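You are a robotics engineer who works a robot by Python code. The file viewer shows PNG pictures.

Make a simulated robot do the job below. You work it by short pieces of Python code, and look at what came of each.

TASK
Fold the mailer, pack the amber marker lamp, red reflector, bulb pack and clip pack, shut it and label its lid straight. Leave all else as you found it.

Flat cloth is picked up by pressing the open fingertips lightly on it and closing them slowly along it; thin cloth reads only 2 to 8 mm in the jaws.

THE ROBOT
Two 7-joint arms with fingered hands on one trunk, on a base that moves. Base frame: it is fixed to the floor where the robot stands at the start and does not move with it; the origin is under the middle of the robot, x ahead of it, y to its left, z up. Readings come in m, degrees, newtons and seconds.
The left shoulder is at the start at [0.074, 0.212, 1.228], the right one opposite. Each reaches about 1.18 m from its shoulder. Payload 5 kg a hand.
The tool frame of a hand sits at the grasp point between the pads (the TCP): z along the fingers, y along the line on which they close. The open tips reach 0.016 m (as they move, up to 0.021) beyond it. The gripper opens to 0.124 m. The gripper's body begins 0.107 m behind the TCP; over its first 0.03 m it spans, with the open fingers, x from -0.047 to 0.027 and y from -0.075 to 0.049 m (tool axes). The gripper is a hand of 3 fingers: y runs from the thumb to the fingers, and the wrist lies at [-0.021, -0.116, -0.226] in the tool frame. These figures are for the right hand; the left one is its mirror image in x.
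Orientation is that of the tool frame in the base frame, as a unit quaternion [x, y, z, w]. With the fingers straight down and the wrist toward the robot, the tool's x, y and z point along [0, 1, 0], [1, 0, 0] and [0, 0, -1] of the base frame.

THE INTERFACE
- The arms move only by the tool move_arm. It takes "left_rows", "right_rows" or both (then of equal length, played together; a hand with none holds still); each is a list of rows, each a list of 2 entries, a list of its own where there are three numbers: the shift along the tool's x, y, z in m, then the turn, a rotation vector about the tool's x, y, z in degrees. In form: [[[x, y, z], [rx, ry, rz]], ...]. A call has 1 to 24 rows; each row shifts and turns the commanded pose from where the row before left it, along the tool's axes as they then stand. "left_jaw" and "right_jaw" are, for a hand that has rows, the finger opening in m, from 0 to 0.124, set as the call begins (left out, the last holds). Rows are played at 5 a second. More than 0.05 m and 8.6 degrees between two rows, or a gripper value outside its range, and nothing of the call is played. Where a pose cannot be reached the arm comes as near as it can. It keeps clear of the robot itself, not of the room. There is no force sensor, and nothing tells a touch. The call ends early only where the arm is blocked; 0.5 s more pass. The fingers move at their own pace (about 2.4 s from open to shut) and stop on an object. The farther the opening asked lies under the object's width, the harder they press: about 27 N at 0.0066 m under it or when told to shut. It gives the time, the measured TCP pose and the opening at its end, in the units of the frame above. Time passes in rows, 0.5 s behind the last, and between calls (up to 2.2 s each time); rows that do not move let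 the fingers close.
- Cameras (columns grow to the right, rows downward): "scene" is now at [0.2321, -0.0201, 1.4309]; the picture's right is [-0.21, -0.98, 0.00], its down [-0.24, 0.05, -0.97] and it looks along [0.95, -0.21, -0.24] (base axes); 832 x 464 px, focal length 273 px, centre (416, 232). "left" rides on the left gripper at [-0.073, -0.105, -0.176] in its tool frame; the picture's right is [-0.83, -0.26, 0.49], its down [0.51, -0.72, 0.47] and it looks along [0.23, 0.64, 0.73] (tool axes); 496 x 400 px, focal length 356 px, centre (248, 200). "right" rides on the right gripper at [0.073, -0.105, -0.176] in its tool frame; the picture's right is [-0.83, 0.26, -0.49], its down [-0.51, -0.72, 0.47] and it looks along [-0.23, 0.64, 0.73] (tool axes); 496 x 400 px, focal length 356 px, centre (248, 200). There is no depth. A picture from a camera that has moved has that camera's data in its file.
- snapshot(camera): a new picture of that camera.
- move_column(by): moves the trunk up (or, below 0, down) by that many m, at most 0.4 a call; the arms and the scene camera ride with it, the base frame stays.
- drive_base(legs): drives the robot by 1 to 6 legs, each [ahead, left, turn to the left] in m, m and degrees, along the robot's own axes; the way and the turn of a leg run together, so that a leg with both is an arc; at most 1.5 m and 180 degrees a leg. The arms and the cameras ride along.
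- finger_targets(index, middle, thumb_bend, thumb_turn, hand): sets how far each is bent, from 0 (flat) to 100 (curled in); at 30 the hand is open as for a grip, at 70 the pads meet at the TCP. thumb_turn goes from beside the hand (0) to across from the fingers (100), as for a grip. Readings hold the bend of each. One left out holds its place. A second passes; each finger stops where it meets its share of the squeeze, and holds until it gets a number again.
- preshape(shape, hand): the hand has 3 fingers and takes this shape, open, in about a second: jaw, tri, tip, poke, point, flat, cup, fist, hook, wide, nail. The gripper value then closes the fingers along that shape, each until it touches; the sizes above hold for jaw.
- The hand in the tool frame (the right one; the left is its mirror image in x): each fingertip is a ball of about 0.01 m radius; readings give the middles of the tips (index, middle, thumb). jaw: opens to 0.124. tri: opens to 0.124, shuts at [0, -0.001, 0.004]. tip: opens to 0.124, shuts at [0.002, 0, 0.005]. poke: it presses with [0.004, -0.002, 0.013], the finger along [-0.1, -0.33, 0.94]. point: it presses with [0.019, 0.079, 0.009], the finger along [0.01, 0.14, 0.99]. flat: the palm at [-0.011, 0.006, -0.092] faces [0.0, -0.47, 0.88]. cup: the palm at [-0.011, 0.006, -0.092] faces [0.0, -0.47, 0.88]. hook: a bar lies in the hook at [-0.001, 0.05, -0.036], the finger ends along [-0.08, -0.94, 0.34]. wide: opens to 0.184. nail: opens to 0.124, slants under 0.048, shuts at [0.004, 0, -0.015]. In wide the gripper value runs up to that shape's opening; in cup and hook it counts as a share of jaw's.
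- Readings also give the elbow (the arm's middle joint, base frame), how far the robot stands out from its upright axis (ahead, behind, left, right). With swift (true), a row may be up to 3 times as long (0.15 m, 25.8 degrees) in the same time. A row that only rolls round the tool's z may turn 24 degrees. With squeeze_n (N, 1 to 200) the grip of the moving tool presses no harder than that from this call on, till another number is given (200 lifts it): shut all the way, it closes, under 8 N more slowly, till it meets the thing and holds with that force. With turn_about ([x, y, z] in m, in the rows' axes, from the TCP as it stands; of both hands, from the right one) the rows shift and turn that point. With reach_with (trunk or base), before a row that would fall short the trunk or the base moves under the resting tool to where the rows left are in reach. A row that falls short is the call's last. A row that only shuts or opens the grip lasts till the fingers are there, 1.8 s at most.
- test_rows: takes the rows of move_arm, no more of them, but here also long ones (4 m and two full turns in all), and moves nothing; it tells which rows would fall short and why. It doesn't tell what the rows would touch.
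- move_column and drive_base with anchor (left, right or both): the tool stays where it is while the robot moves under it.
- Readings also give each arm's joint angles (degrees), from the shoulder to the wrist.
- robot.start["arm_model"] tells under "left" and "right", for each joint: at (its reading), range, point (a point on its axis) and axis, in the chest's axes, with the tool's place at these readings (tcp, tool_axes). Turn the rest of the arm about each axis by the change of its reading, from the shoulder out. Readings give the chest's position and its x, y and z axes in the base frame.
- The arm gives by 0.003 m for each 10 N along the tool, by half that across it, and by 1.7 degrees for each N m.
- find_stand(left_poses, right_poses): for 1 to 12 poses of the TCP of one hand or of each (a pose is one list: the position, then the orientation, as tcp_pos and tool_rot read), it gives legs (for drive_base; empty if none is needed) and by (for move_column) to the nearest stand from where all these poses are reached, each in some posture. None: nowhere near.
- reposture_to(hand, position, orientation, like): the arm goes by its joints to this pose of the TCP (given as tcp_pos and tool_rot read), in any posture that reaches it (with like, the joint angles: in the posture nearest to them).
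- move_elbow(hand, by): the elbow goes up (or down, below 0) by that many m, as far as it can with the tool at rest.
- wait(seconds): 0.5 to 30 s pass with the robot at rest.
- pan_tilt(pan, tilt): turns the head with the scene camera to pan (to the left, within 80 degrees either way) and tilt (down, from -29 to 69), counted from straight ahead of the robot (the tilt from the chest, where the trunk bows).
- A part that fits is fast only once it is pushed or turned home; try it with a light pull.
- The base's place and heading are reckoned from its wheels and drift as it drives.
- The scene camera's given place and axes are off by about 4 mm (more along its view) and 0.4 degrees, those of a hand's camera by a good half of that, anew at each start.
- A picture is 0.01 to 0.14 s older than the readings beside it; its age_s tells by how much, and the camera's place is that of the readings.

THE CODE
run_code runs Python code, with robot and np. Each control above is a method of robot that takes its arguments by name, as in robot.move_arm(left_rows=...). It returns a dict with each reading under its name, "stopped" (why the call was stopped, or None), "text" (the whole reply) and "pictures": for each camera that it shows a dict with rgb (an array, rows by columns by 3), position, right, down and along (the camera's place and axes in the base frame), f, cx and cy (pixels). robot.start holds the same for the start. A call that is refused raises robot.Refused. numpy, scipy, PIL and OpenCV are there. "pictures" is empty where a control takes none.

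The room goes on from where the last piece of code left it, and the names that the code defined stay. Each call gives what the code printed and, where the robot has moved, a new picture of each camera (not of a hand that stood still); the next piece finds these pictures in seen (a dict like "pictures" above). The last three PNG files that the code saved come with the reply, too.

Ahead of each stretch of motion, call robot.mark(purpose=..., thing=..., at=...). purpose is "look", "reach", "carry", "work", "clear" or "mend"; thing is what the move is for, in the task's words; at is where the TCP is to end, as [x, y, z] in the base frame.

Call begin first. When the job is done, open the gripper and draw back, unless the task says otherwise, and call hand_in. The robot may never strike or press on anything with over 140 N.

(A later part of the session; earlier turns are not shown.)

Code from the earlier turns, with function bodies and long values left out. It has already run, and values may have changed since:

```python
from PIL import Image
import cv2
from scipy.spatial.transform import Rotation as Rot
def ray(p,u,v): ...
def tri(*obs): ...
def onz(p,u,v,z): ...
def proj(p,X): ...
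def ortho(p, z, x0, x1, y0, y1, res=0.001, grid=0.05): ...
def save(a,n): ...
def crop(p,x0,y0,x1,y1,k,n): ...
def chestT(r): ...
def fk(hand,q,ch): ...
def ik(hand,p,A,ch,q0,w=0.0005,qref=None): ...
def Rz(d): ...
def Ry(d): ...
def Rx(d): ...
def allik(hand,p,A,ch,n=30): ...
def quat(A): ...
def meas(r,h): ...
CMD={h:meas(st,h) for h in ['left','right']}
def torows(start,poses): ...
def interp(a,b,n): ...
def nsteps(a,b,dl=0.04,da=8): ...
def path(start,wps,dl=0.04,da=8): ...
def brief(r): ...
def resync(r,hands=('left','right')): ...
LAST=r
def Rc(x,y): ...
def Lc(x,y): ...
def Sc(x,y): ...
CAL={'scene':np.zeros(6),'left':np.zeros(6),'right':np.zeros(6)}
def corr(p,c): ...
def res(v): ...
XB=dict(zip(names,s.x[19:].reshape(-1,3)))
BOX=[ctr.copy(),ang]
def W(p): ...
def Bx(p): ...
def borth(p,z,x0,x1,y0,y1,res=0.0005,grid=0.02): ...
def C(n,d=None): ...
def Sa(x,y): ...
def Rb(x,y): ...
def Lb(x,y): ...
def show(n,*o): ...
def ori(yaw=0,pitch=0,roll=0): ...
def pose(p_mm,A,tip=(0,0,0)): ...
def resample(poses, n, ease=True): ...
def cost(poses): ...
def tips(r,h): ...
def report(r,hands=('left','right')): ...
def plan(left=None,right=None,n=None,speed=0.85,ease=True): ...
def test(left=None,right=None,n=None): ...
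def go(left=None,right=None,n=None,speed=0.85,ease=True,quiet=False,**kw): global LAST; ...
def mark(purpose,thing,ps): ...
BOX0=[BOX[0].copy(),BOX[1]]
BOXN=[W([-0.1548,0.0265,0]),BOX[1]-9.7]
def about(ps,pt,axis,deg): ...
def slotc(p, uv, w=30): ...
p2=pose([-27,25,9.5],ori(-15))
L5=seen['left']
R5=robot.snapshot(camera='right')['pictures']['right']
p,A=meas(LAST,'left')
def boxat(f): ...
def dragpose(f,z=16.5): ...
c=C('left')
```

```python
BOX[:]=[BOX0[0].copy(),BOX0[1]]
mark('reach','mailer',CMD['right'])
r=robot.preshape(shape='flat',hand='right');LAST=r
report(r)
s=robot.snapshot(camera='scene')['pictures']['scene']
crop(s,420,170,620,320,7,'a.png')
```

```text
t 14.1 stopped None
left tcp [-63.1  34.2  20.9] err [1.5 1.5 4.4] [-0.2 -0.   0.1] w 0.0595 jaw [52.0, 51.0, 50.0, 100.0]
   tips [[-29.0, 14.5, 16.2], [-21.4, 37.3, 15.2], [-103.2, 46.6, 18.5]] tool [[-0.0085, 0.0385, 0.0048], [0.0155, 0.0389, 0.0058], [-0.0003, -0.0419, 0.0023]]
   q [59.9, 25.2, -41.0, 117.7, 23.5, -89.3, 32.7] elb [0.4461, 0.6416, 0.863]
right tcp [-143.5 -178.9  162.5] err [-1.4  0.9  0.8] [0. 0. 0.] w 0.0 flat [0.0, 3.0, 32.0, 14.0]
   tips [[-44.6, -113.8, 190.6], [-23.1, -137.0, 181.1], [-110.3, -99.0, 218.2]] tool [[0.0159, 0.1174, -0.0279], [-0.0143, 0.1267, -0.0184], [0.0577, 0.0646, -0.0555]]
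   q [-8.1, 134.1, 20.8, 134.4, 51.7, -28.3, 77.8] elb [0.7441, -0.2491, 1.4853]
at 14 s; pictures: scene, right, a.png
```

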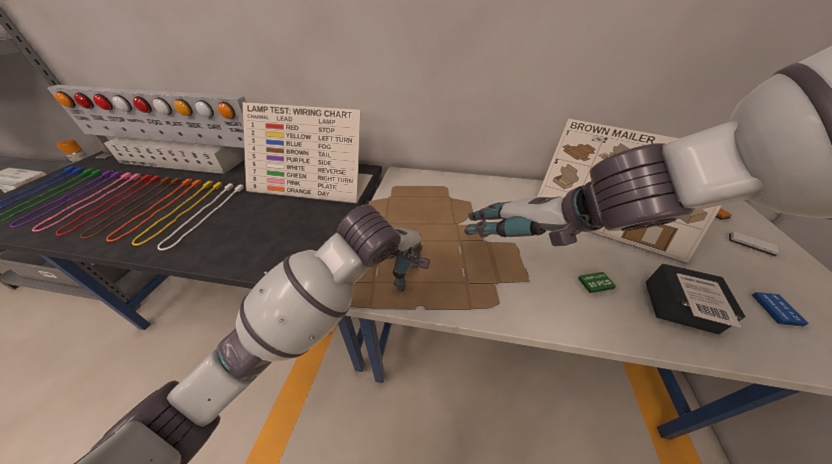

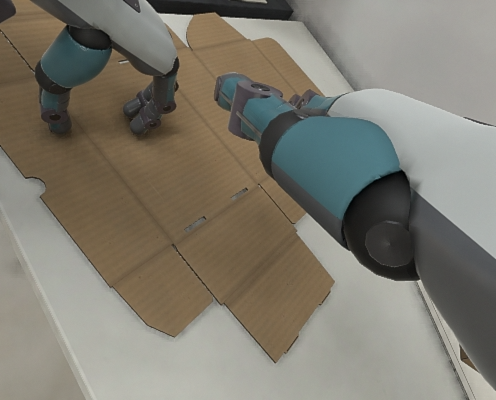

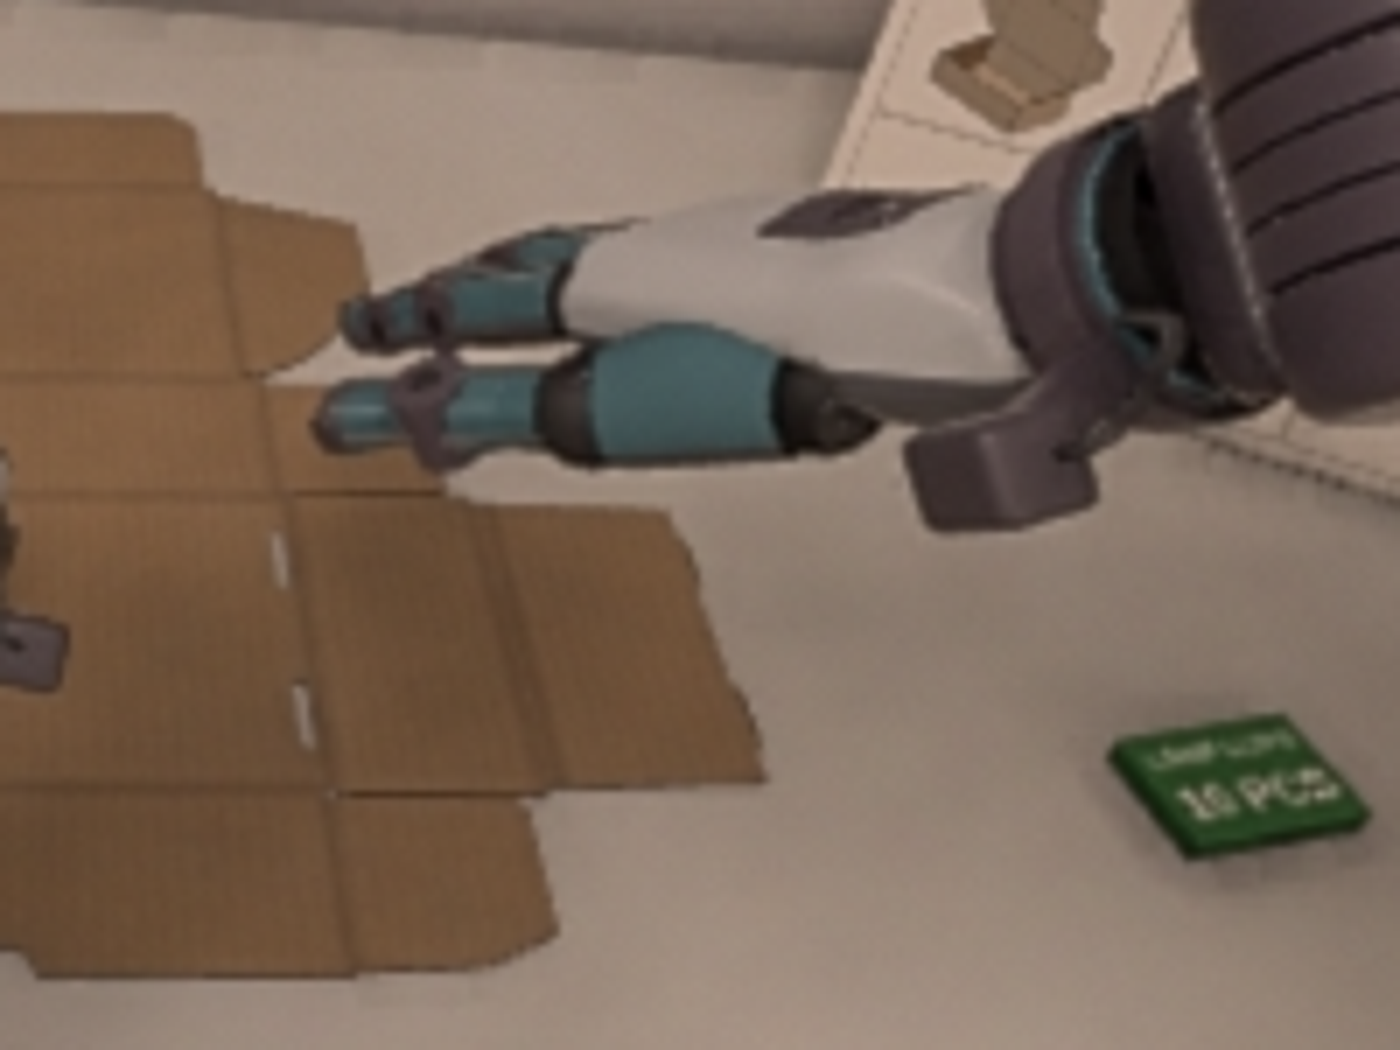

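```python
MID={'right':np.array([-0.0148,0.1267,-0.0184]),'left':np.array([0.0148,0.1267,-0.0184])}
IDX={'right':np.array([0.0159,0.1174,-0.0279]),'left':np.array([-0.0159,0.1174,-0.0279])}
def padL(x,y,z,yaw=-45,pitch=0,roll=0): return pose([x,y,z],ori(yaw,pitch,roll),MID['left'])
def padR(x,y,z,yaw=45,pitch=0,roll=0): return pose([x,y,z],ori(yaw,pitch,roll),MID['right'])
def inbox(b,f):
    old=list(BOX);BOX[:]=b
    try: return f()
    finally: BOX[:]=old
# with the pad at the card the TCP is a little under it, but no part of the flat hand is
l1=padL(10,50,45);l2=padL(10,50,4);r1=padR(10,-80,45,55);r2=padR(10,-80,4,55)
l3=inbox(BOXN,lambda:padL(10,50,4));r3=inbox(BOXN,lambda:padR(10,-80,4,55))
ok=test(left=[l1,l2,l3],right=[r1,r2,r3])
if ok:
    mark('mend','mailer',l2)
    up=pose([-72,90,45],ori(-28))
    go(left=[pose([-65,36,32],ori(-17.4)),up],n=3,quiet=True)
    robot.preshape(shape='flat',hand='left')
    mark('reach','mailer',l2)
    r=go(left=[l1,l2],right=[r1,r2],n=8)
```

```text
11 in reach
rows 8
t 18.5 stopped None
left tcp [-89.9 129.  -14.2] err [ 0.2 -0.2  0.2] [-0.4  0.  -0.1] w 0.119 flat [0.0, 0.0, 32.0, 0.0]
   tips [[-17.3, 33.8, 17.1], [13.5, 46.8, 12.6], [-78.2, 43.6, 42.6]] tool [[-0.0161, 0.1188, -0.0304], [0.0149, 0.1314, -0.0258], [-0.0522, 0.069, -0.0563]]
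   q [54.4, 39.9, -34.7, 116.8, 50.0, -72.6, 0.7] elb [0.3537, 0.7238, 0.8976]
right tcp [ -76.4 -172.7  -13.1] err [-1.6  2.6  1.3] [-0.6 -0.1 -0.1] w 0.1191 flat [1.0, 0.0, 70.0, 0.0]
   tips [[-21.9, -66.6, 17.7], [11.7, -72.9, 12.9], [-78.8, -88.1, 44.9]] tool [[0.0158, 0.1185, -0.0296], [-0.0153, 0.1325, -0.0246], [0.0501, 0.0686, -0.0574]]
   q [-34.4, 140.2, 23.2, 112.1, 39.5, -1.7, 58.1] elb [0.8402, -0.171, 1.374]
at 18 s; pictures: scene, right, left
```

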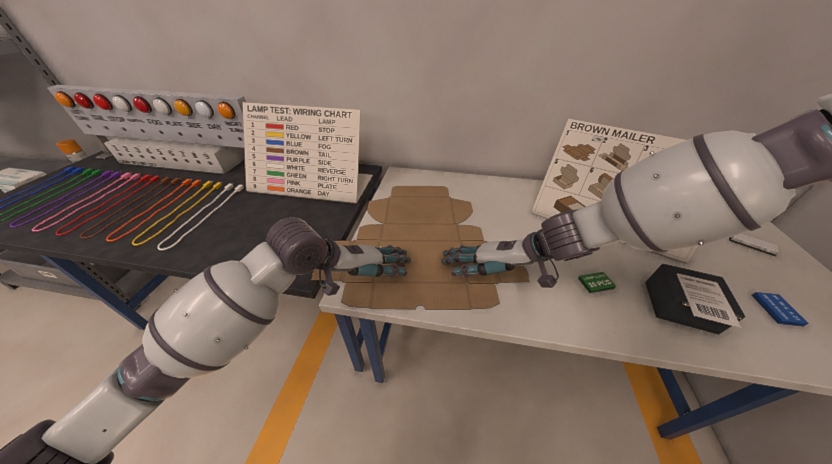

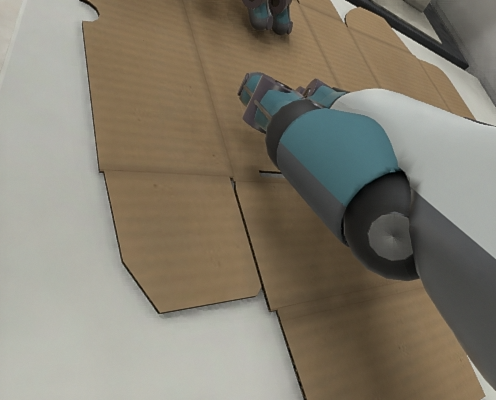

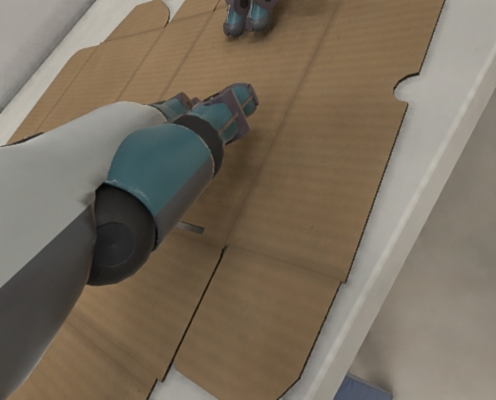

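```python
def dL(f,z=0): return inbox(boxat(f),lambda:padL(10,50,z))
def dR(f,z=0): return inbox(boxat(f),lambda:padR(10,-80,z,55))
mark('work','mailer',dL(1))
r=go(left=[dL(0),dL(0.3)],right=[dR(0),dR(0.3)],n=6)
BOX[:]=boxat(0.3)
save(borth(C('scene'),0,-0.2,0.42,-0.32,0.32,res=0.0007),'a.png')
```

```text
rows 6
t 20.2 stopped None
left tcp [-127.9  141.   -15.8] err [ 2.  -0.5  2.6] [-1.2  0.4 -0.1] w 0.119 flat [0.0, 0.0, 32.0, 0.0]
   tips [[-60.5, 42.6, 16.9], [-29.0, 54.0, 12.8], [-121.2, 55.4, 41.6]] tool [[-0.0161, 0.1188, -0.0304], [0.0149, 0.1314, -0.0258], [-0.0522, 0.069, -0.0563]]
   q [50.3, 43.8, -33.4, 121.6, 51.8, -70.3, -0.8] elb [0.3133, 0.7399, 0.9076]
right tcp [-129.8 -162.6  -14.7] err [0.2 0.7 3.7] [-1.2 -0.   0.1] w 0.1191 flat [1.0, 0.0, 70.0, 0.0]
   tips [[-69.7, -60.0, 17.3], [-36.5, -68.0, 12.6], [-127.8, -78.6, 44.1]] tool [[0.0158, 0.1185, -0.0296], [-0.0153, 0.1325, -0.0246], [0.0501, 0.0686, -0.0574]]
   q [-37.6, 131.7, 29.5, 120.9, 35.7, -13.2, 58.3] elb [0.8273, -0.2279, 1.3348]
at 20 s; pictures: scene, right, left, a.png
```

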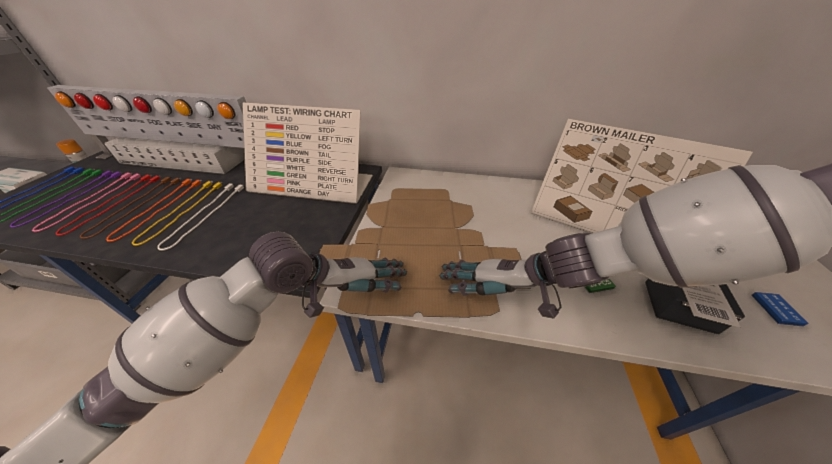

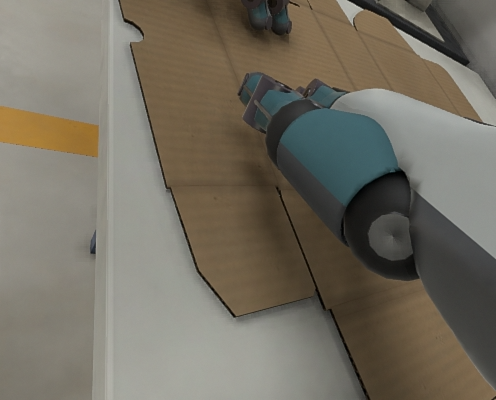

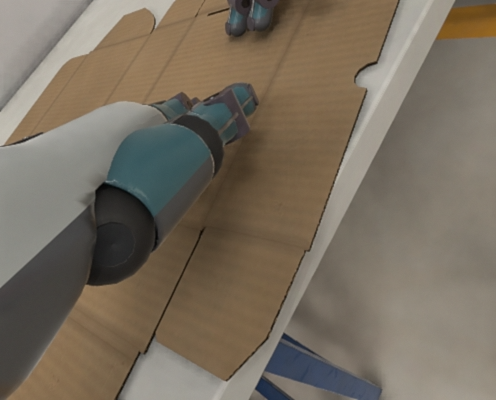

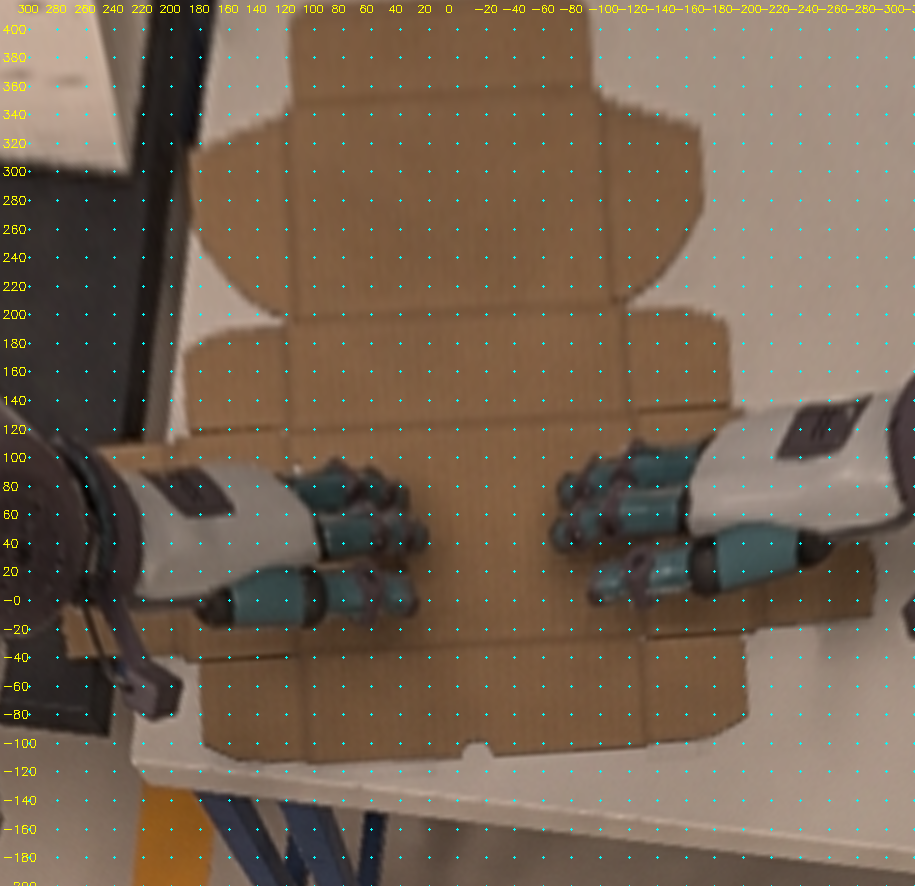

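```python
def fresh(*ns):
    return {n:robot.snapshot(camera=n)['pictures'][n] for n in (ns or ('scene','left','right'))}
BOX[:]=[BOX0[0].copy(),BOX0[1]]
save(borth(C('scene'),0,-0.24,0.42,-0.32,0.32,res=0.0006),'a.png')
save(borth(C('left'),0,-0.24,0.2,-0.22,0.26,res=0.0005),'b.png')
save(borth(C('right'),0,-0.24,0.2,-0.3,0.18,res=0.0005),'c.png')
```

```text
at 20 s; pictures: a.png, b.png, c.png
```

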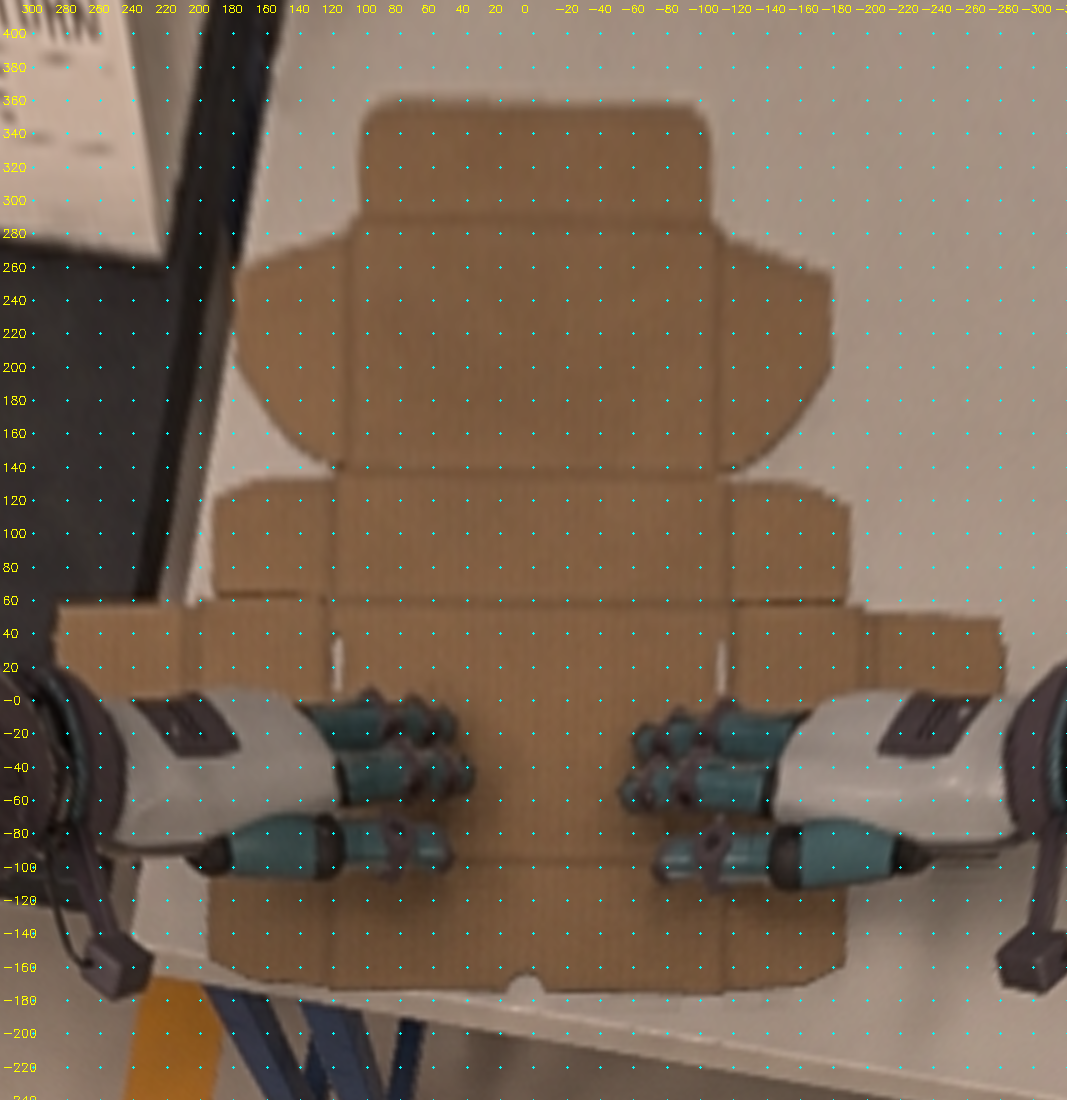

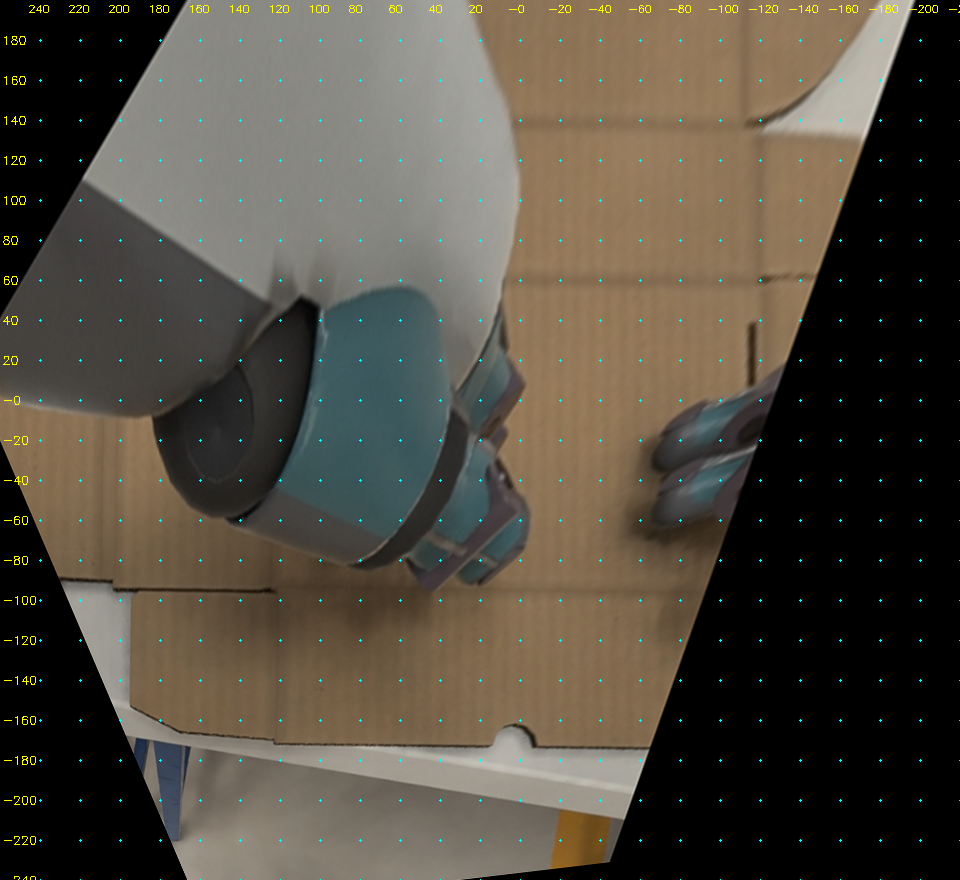

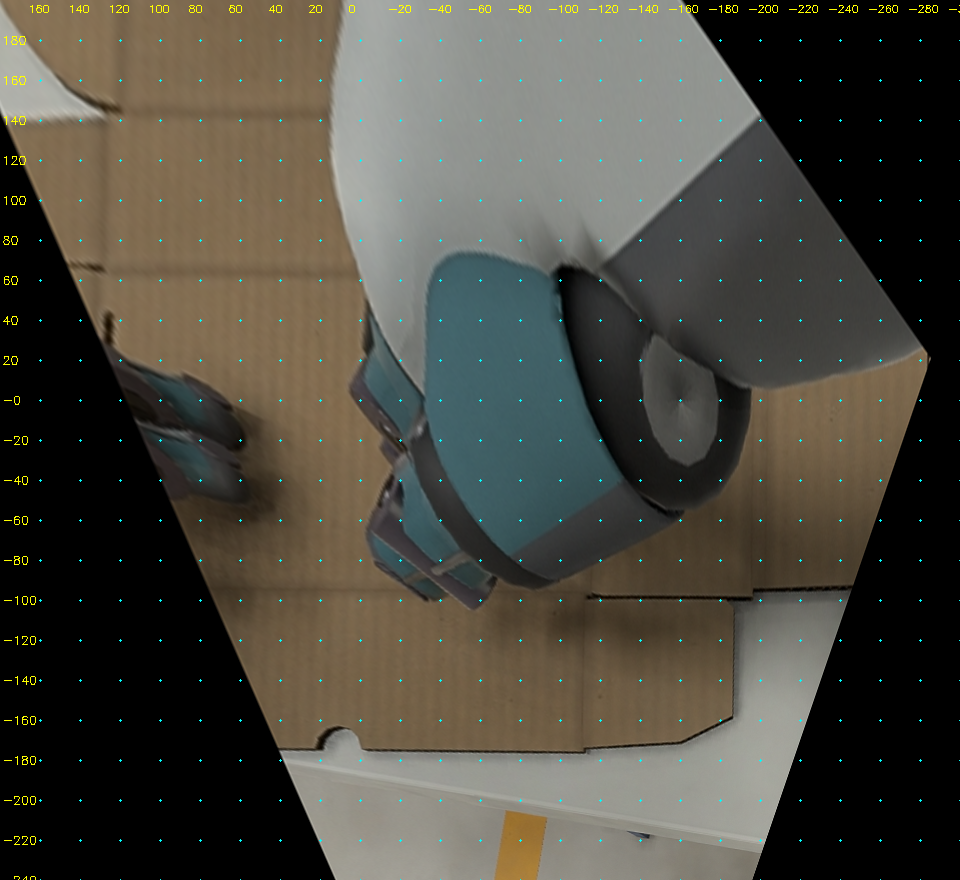

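```python
crop(seen['left'],205,0,305,70,12,'a.png');crop(seen['right'],220,0,320,70,12,'b.png')
```

```text
at 20 s; pictures: a.png, b.png
```

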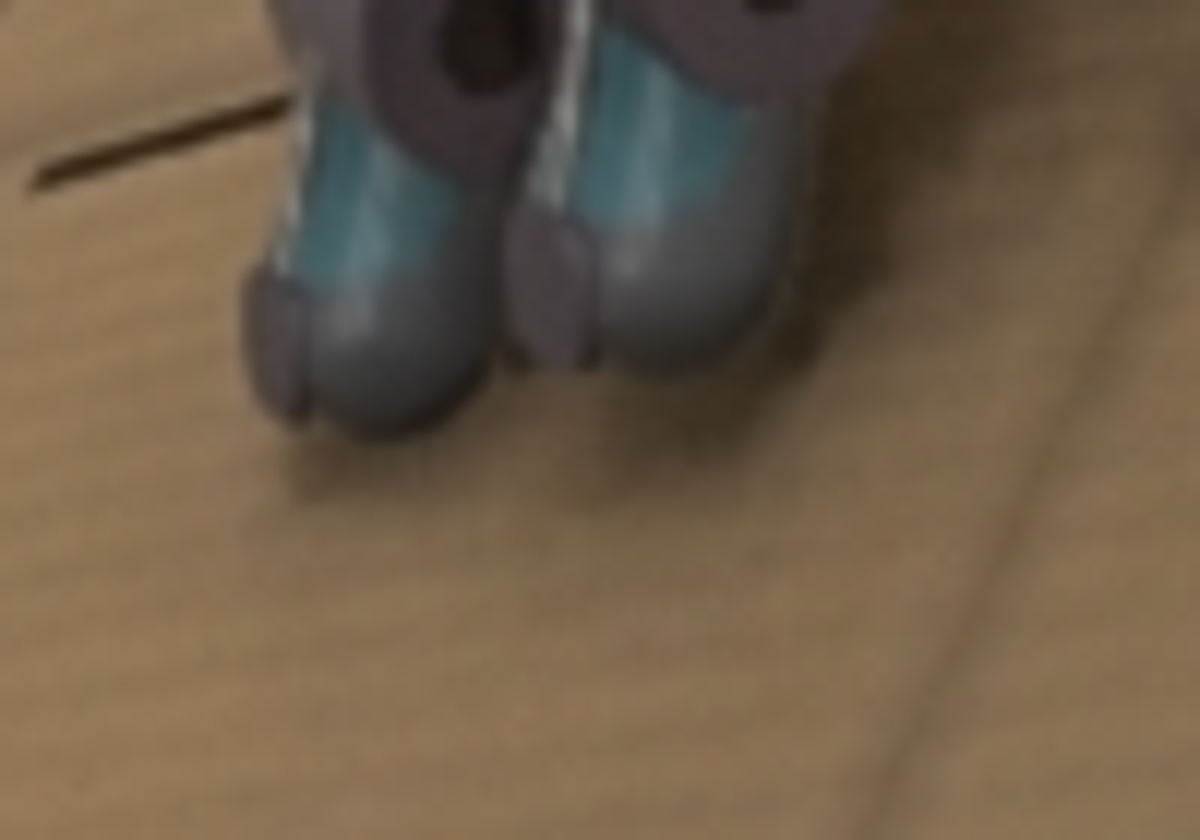

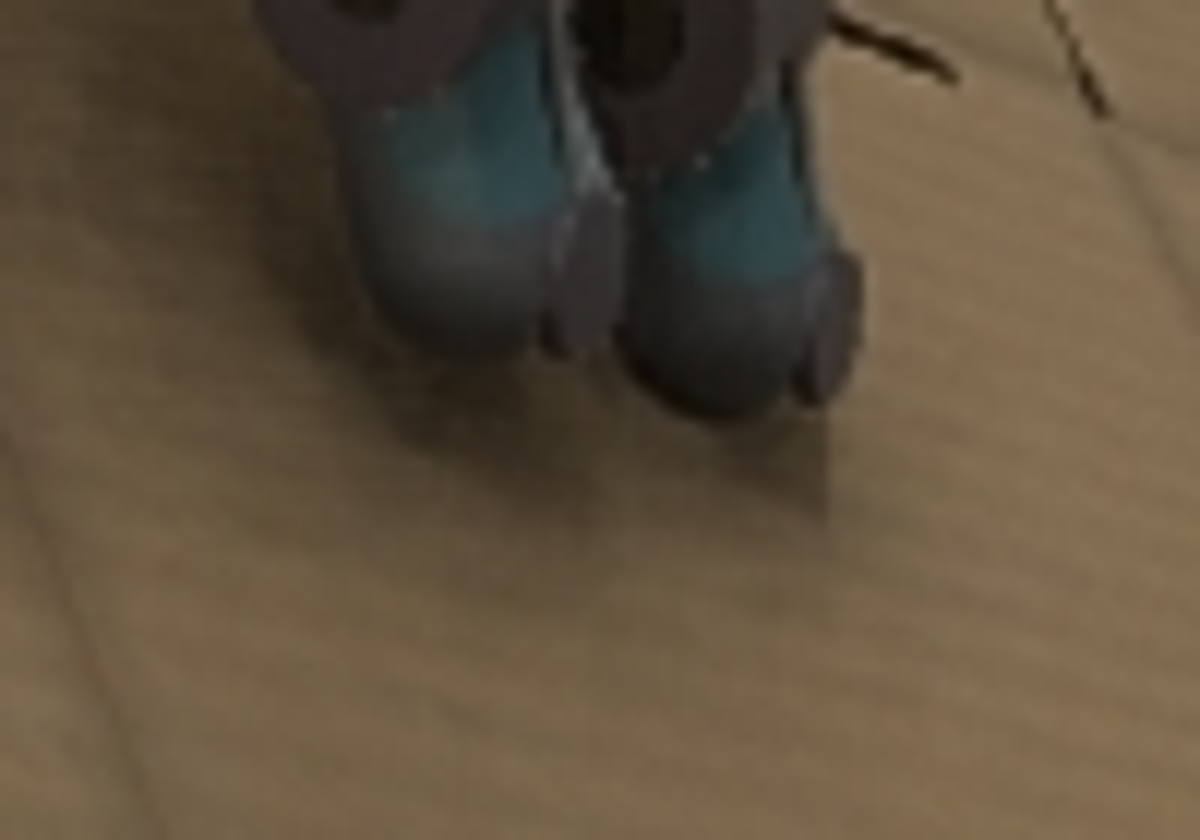

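```python
MID={'right':np.array([-0.0151,0.132,-0.025]),'left':np.array([0.0151,0.132,-0.025])}
def hinge(pt,axis,deg):
    R=Rot.from_rotvec(np.asarray(axis,float)*np.radians(deg)).as_matrix();pt=np.array(pt,float)
    T=np.eye(4);T[:3,:3]=R;T[:3,3]=pt-R@pt;return T
ANG0=dict(tilt=0,front=0,back=0,lid=0,tuck=0,eFL=0,eFR=0,eBL=0,eBR=0,dL=0,dR=0,oL=0,oR=0,sL=0,sR=0,iL=0,iR=0)
ANG=dict(ANG0);EDGE=-25
def model(a):
    out={}
    T0=hinge([EDGE,0,-1.5],[0,-1,0],a['tilt'])
    def add(n,T,pts,closed=True):
        P=np.array([[x,y,0,1] for x,y in pts],float)@T.T;out[n]=P[:,:3]
    add('base',T0,[(-77,122),(77,122),(77,-122),(-77,-122)])
    Tf=T0@hinge([-77,0,0],[0,1,0],a['front']);Tb=T0@hinge([77,0,0],[0,-1,0],a['back'])
    add('front',Tf,[(-77,119),(-155,119),(-155,11),(-145,0),(-155,-11),(-155,-119),(-77,-119)])
    add('back',Tb,[(77,119),(156,119),(156,-119),(77,-119)])
    Tl=Tb@hinge([156,0,0],[0,-1,0],a['lid']);add('lid',Tl,[(156,110),(306,110),(306,-110),(156,-110)])
    Tt=Tl@hinge([306,0,0],[0,-1,0],a['tuck']);add('tuck',Tt,[(306,105),(360,104),(374,98),(378,88),(378,-88),(374,-98),(360,-104),(306,-105)])
    for s,k in ((1,'L'),(-1,'R')):
        def m(pts): return [(x,s*y) for x,y in pts]
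        add('slotF'+k,T0,m([(-57,113),(-25,113),(-25,118),(-57,118)]));add('slotB'+k,T0,m([(57,113),(25,113),(25,118),(57,118)]))
        add('eF'+k,Tf@hinge([0,s*119,0],[s,0,0],a['eF'+k]),m([(-80,119),(-80,187),(-84,191),(-137,191),(-150,166),(-153,119)]))
        add('eB'+k,Tb@hinge([0,s*119,0],[s,0,0],a['eB'+k]),m([(80,119),(80,187),(84,191),(137,191),(150,166),(153,119)]))
        add('d'+k,Tl@hinge([0,s*110,0],[s,0,0],a['d'+k]),m([(157,110),(162,126),(174,144),(196,163),(223,180),(276,180),(300,110)]))
        To=T0@hinge([0,s*122,0],[s,0,0],a['o'+k]);add('o'+k,To,m([(-79,122),(-79,200),(79,200),(79,122)]))
        Ts=To@hinge([0,s*199,0],[s,0,0],a['s'+k]);add('s'+k,Ts,m([(-75,199),(-75,208),(75,208),(75,199)]))
        Ti=Ts@hinge([0,s*208,0],[s,0,0],a['i'+k]);add('i'+k,Ti,m([(-74,208),(-73,283),(-55,283),(-53,286),(-29,286),(-27,283),(27,283),(29,286),(53,286),(55,283),(73,283),(74,208)]))
    return out
def overlay(p,a,name,box=None,k=3,only=None,pts=None):
    H,Wd=p['rgb'].shape[:2];x0,y0,x1,y1=box or (0,0,Wd,H)
    im=np.array(Image.fromarray(p['rgb']).crop((x0,y0,x1,y1)).resize(((x1-x0)*k,(y1-y0)*k),Image.BICUBIC))
    for n,P in model(a).items():
        if only is not None and n not in only: continue
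        Pw=(P/1000)@Rz(BOX[1]).T+BOX[0]
        if (((Pw-p['position'])@p['along'])<0.02).any(): continue
        uv=(proj(p,Pw)-[x0,y0])*k
        cv2.polylines(im,[np.round(uv*16).astype(np.int32)],True,(0,255,255),1,cv2.LINE_AA,4)
    if pts is not None:
        for q in pts:
            uv=(proj(p,W(np.array(q)/1000))-[x0,y0])*k;cv2.circle(im,(int(uv[0]),int(uv[1])),4,(255,0,0),-1)
    save(im,name)
def shiftbox(dx,dy,dz=0,rot=0): BOX[:]=[W(np.array([dx,dy,dz])/1000),BOX[1]+rot]
BOX[:]=[BOX0[0].copy(),BOX0[1]];shiftbox(-19.5,2.5,2,-0.7)
overlay(C('scene'),ANG,'a.png',(300,170,550,330),6);overlay(C('left'),ANG,'b.png');overlay(C('right'),ANG,'c.png')
```

```text
at 20 s; pictures: a.png, b.png, c.png
```

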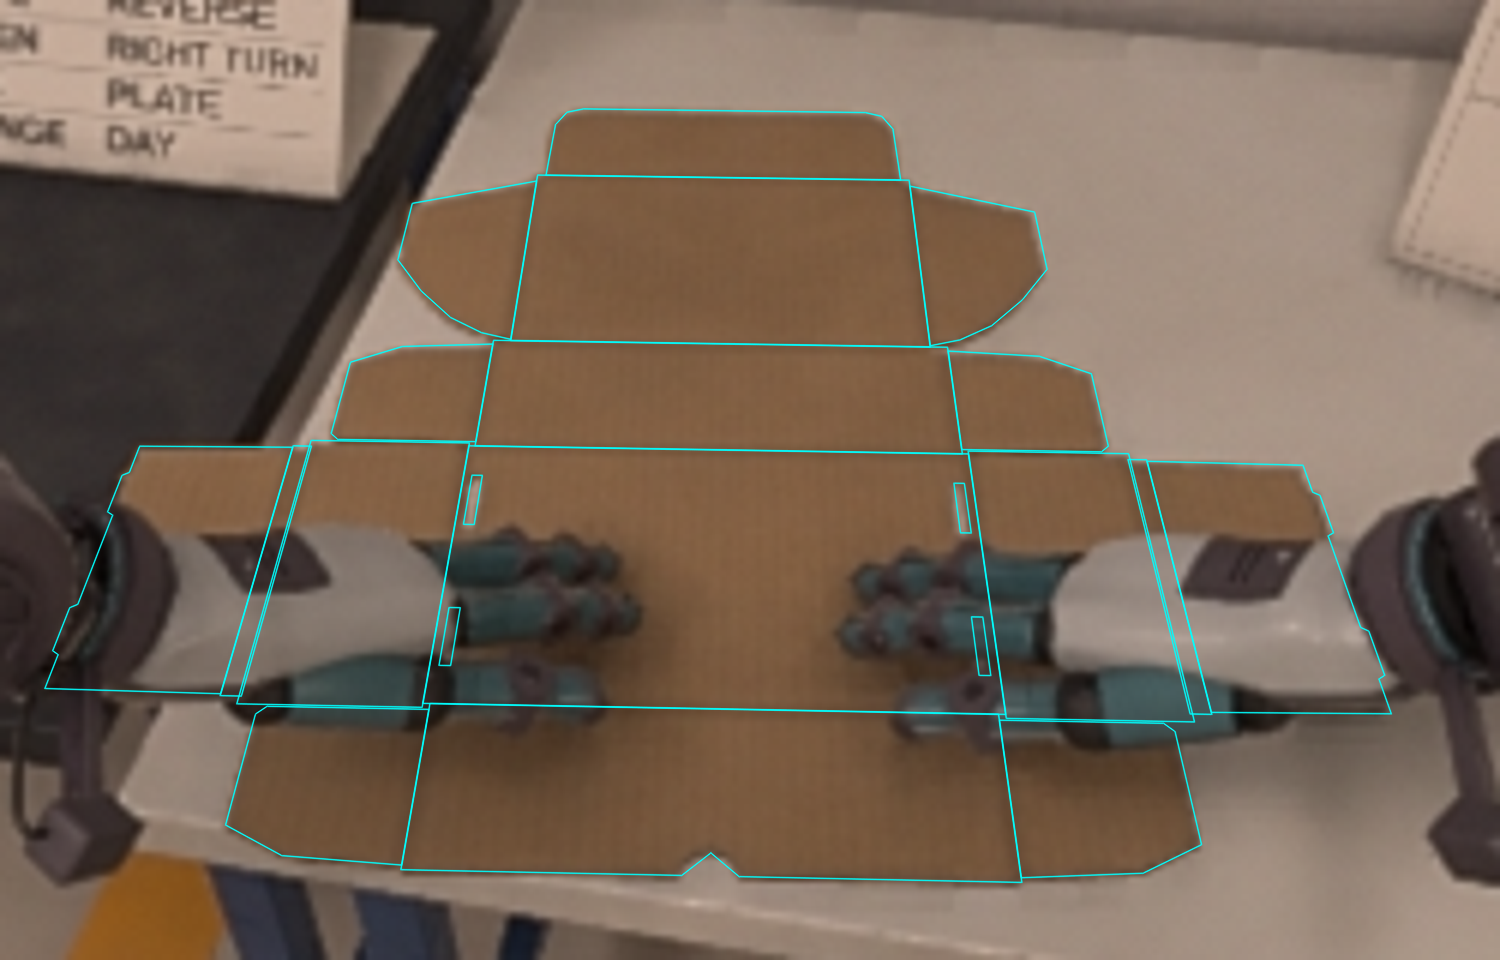

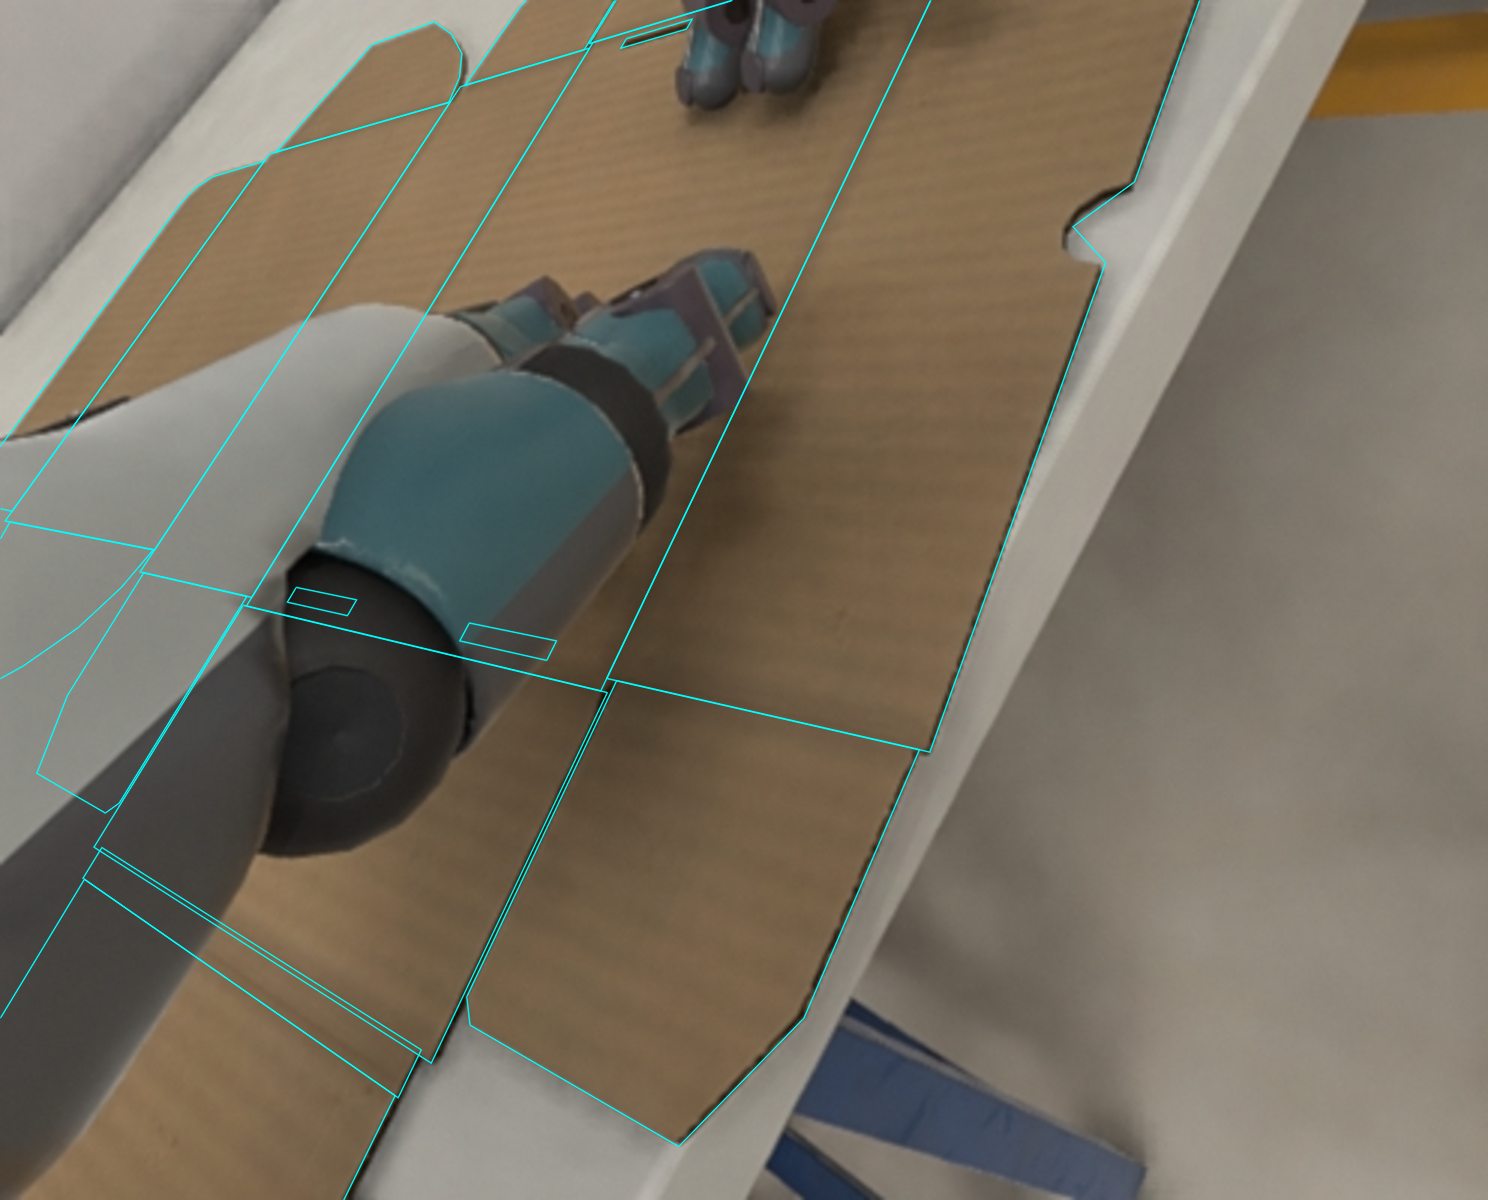

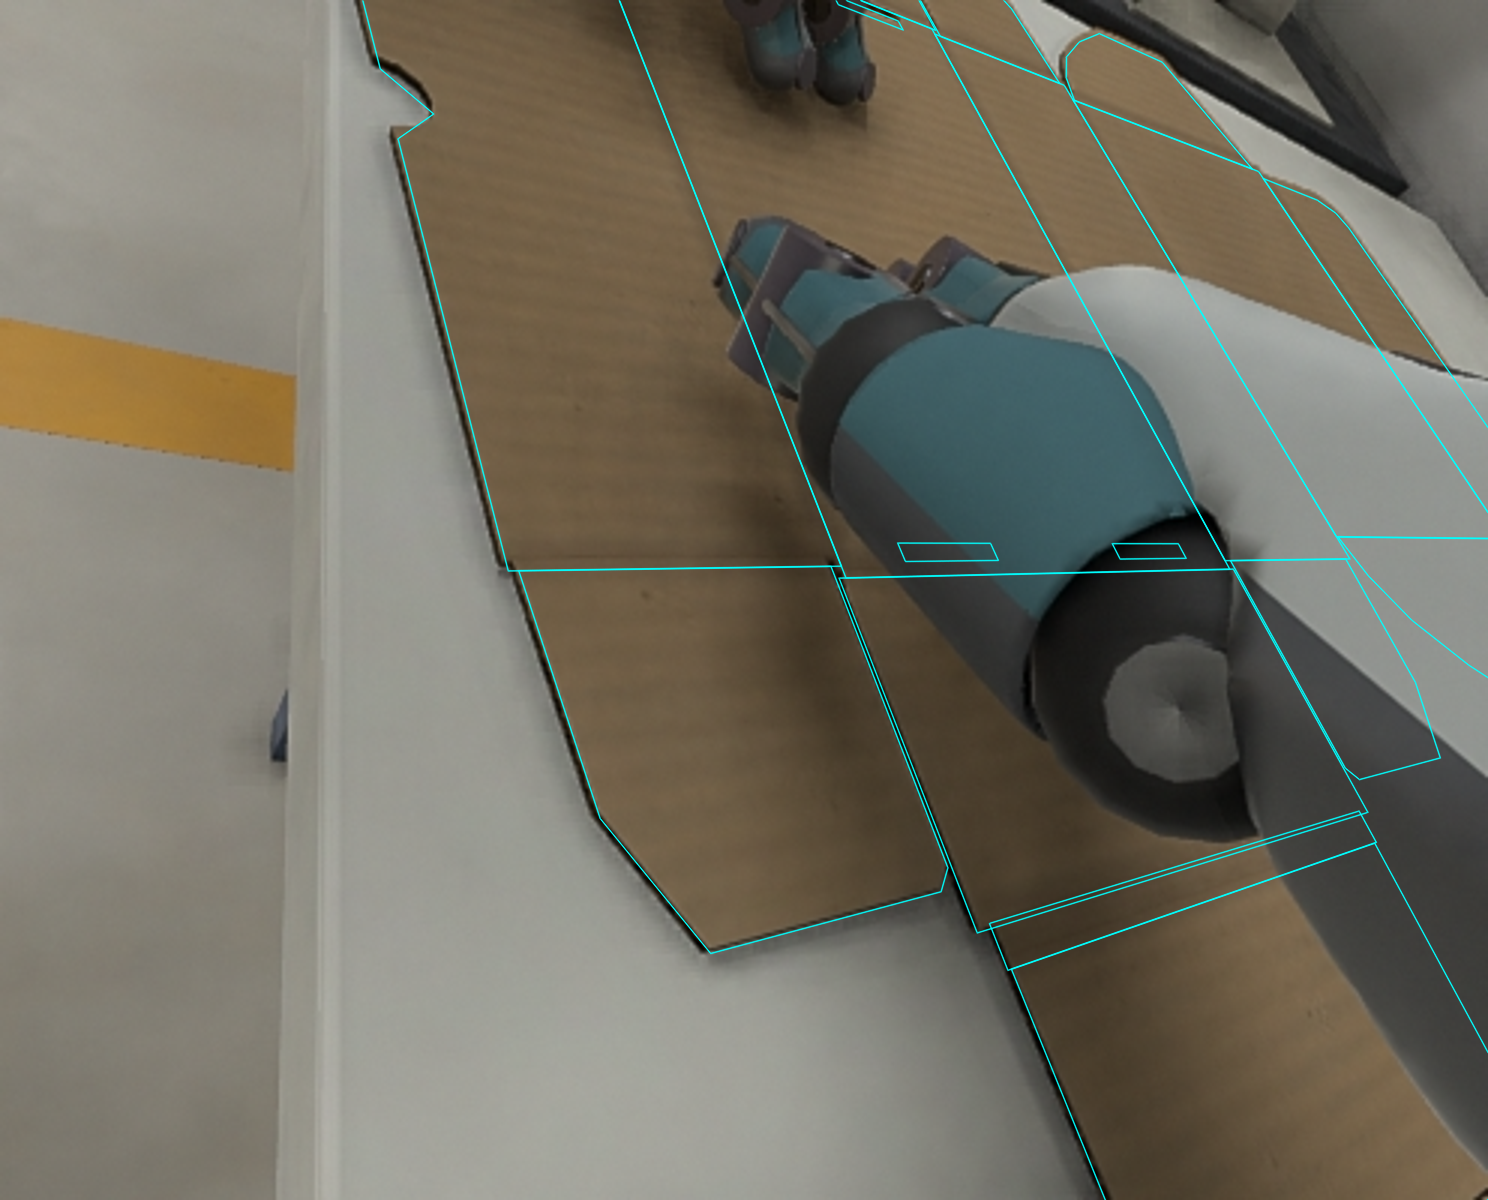

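```python
BOXN[0][2]=BOX[0][2]
BOXA=[BOX[0].copy(),BOX[1]]
def boxat(f): return [BOXA[0]+(BOXN[0]-BOXA[0])*f,BOXA[1]+(BOXN[1]-BOXA[1])*f]
lw=[padL(0,58,24,-45,-2),padL(150,145,28,-42,-18),padL(168,152,18,-42,-20),padL(168,152,5,-42,-20)]
rw=[padR(-6,-78,24,54,-2),padR(150,-145,28,46,-18),padR(168,-152,18,45,-20),padR(168,-152,5,45,-20)]
def eL(f): return inbox(boxat(f),lambda:padL(155,152,5,-42,-20))
def eR(f): return inbox(boxat(f),lambda:padR(155,-152,5,45,-20))
print(tips(LAST,'left').round(0),tips(LAST,'right').round(0))
if test(left=lw+[eL(1)],right=rw+[eR(1)]):
    mark('mend','mailer',lw[-1])
    r=go(left=lw,right=rw,n=9)
    mark('work','mailer',eL(1))
    r=go(left=[eL(0),eL(0.4)],right=[eR(0),eR(0.4)],n=6)
    f=fresh();BOX[:]=boxat(0.4)
    overlay(C('scene',f),ANG,'a.png',(290,170,560,360),5)
```

```text
[[ -41.   40.   15.]
 [ -10.   51.   11.]
 [-102.   52.   40.]] [[ -49.  -63.   15.]
 [ -16.  -71.   11.]
 [-107.  -82.   42.]]
11 in reach
rows 9
t 23.1 stopped None
left tcp [ 60.7 228.8  30.2] err [ 1.3 -0.7  3.6] [-0.1  0.1 -0.1] w 0.119 flat [0.0, 0.0, 32.0, 0.0]
   tips [[140.7, 135.2, 18.3], [169.1, 151.4, 9.8], [88.2, 133.7, 59.5]] tool [[-0.0161, 0.1188, -0.0304], [0.0149, 0.1314, -0.0258], [-0.0522, 0.069, -0.0563]]
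   q [77.0, 34.1, -40.2, 87.8, 57.1, -91.6, -10.2] elb [0.4879, 0.7278, 0.9827]
right tcp [  62.  -235.3   29.7] err [-1.5 -0.2  3.1] [-0.6  0.1  0.1] w 0.1191 flat [1.0, 0.0, 70.0, 0.0]
   tips [[137.1, -138.3, 18.3], [165.2, -152.9, 8.4], [86.1, -140.7, 61.1]] tool [[0.0158, 0.1185, -0.0296], [-0.0144, 0.1309, -0.0235], [0.0501, 0.0686, -0.0574]]
   q [-44.4, 139.9, 46.0, 89.1, 108.3, -41.4, -5.6] elb [0.8614, -0.1569, 1.319]
rows 6
t 24.7 stopped None
left tcp [ 10.  234.1  28. ] err [ 3.6 -1.   1.4] [-0.5  0.2 -0.2] w 0.119 flat [0.0, 0.0, 32.0, 0.0]
   tips [[84.1, 135.7, 17.0], [112.4, 150.6, 7.1], [31.4, 137.6, 57.9]] tool [[-0.0161, 0.1188, -0.0304], [0.0144, 0.1308, -0.024], [-0.0522, 0.069, -0.0563]]
   q [72.5, 38.4, -38.8, 97.0, 59.2, -92.3, -9.6] elb [0.444, 0.7488, 0.974]
right tcp [ -18.1 -228.1   28.4] err [0.4 0.8 1.8] [-0.8 -0.3  0.1] w 0.1191 flat [1.0, 0.0, 70.0, 0.0]
   tips [[62.6, -135.8, 17.3], [89.9, -152.0, 7.6], [11.3, -135.0, 59.8]] tool [[0.0158, 0.1185, -0.0296], [-0.0144, 0.1309, -0.0235], [0.0501, 0.0686, -0.0574]]
   q [-37.3, 136.7, 38.6, 104.2, 96.7, -36.5, 12.3] elb [0.8423, -0.1903, 1.3526]
at 25 s; pictures: scene, right, left, a.png
```

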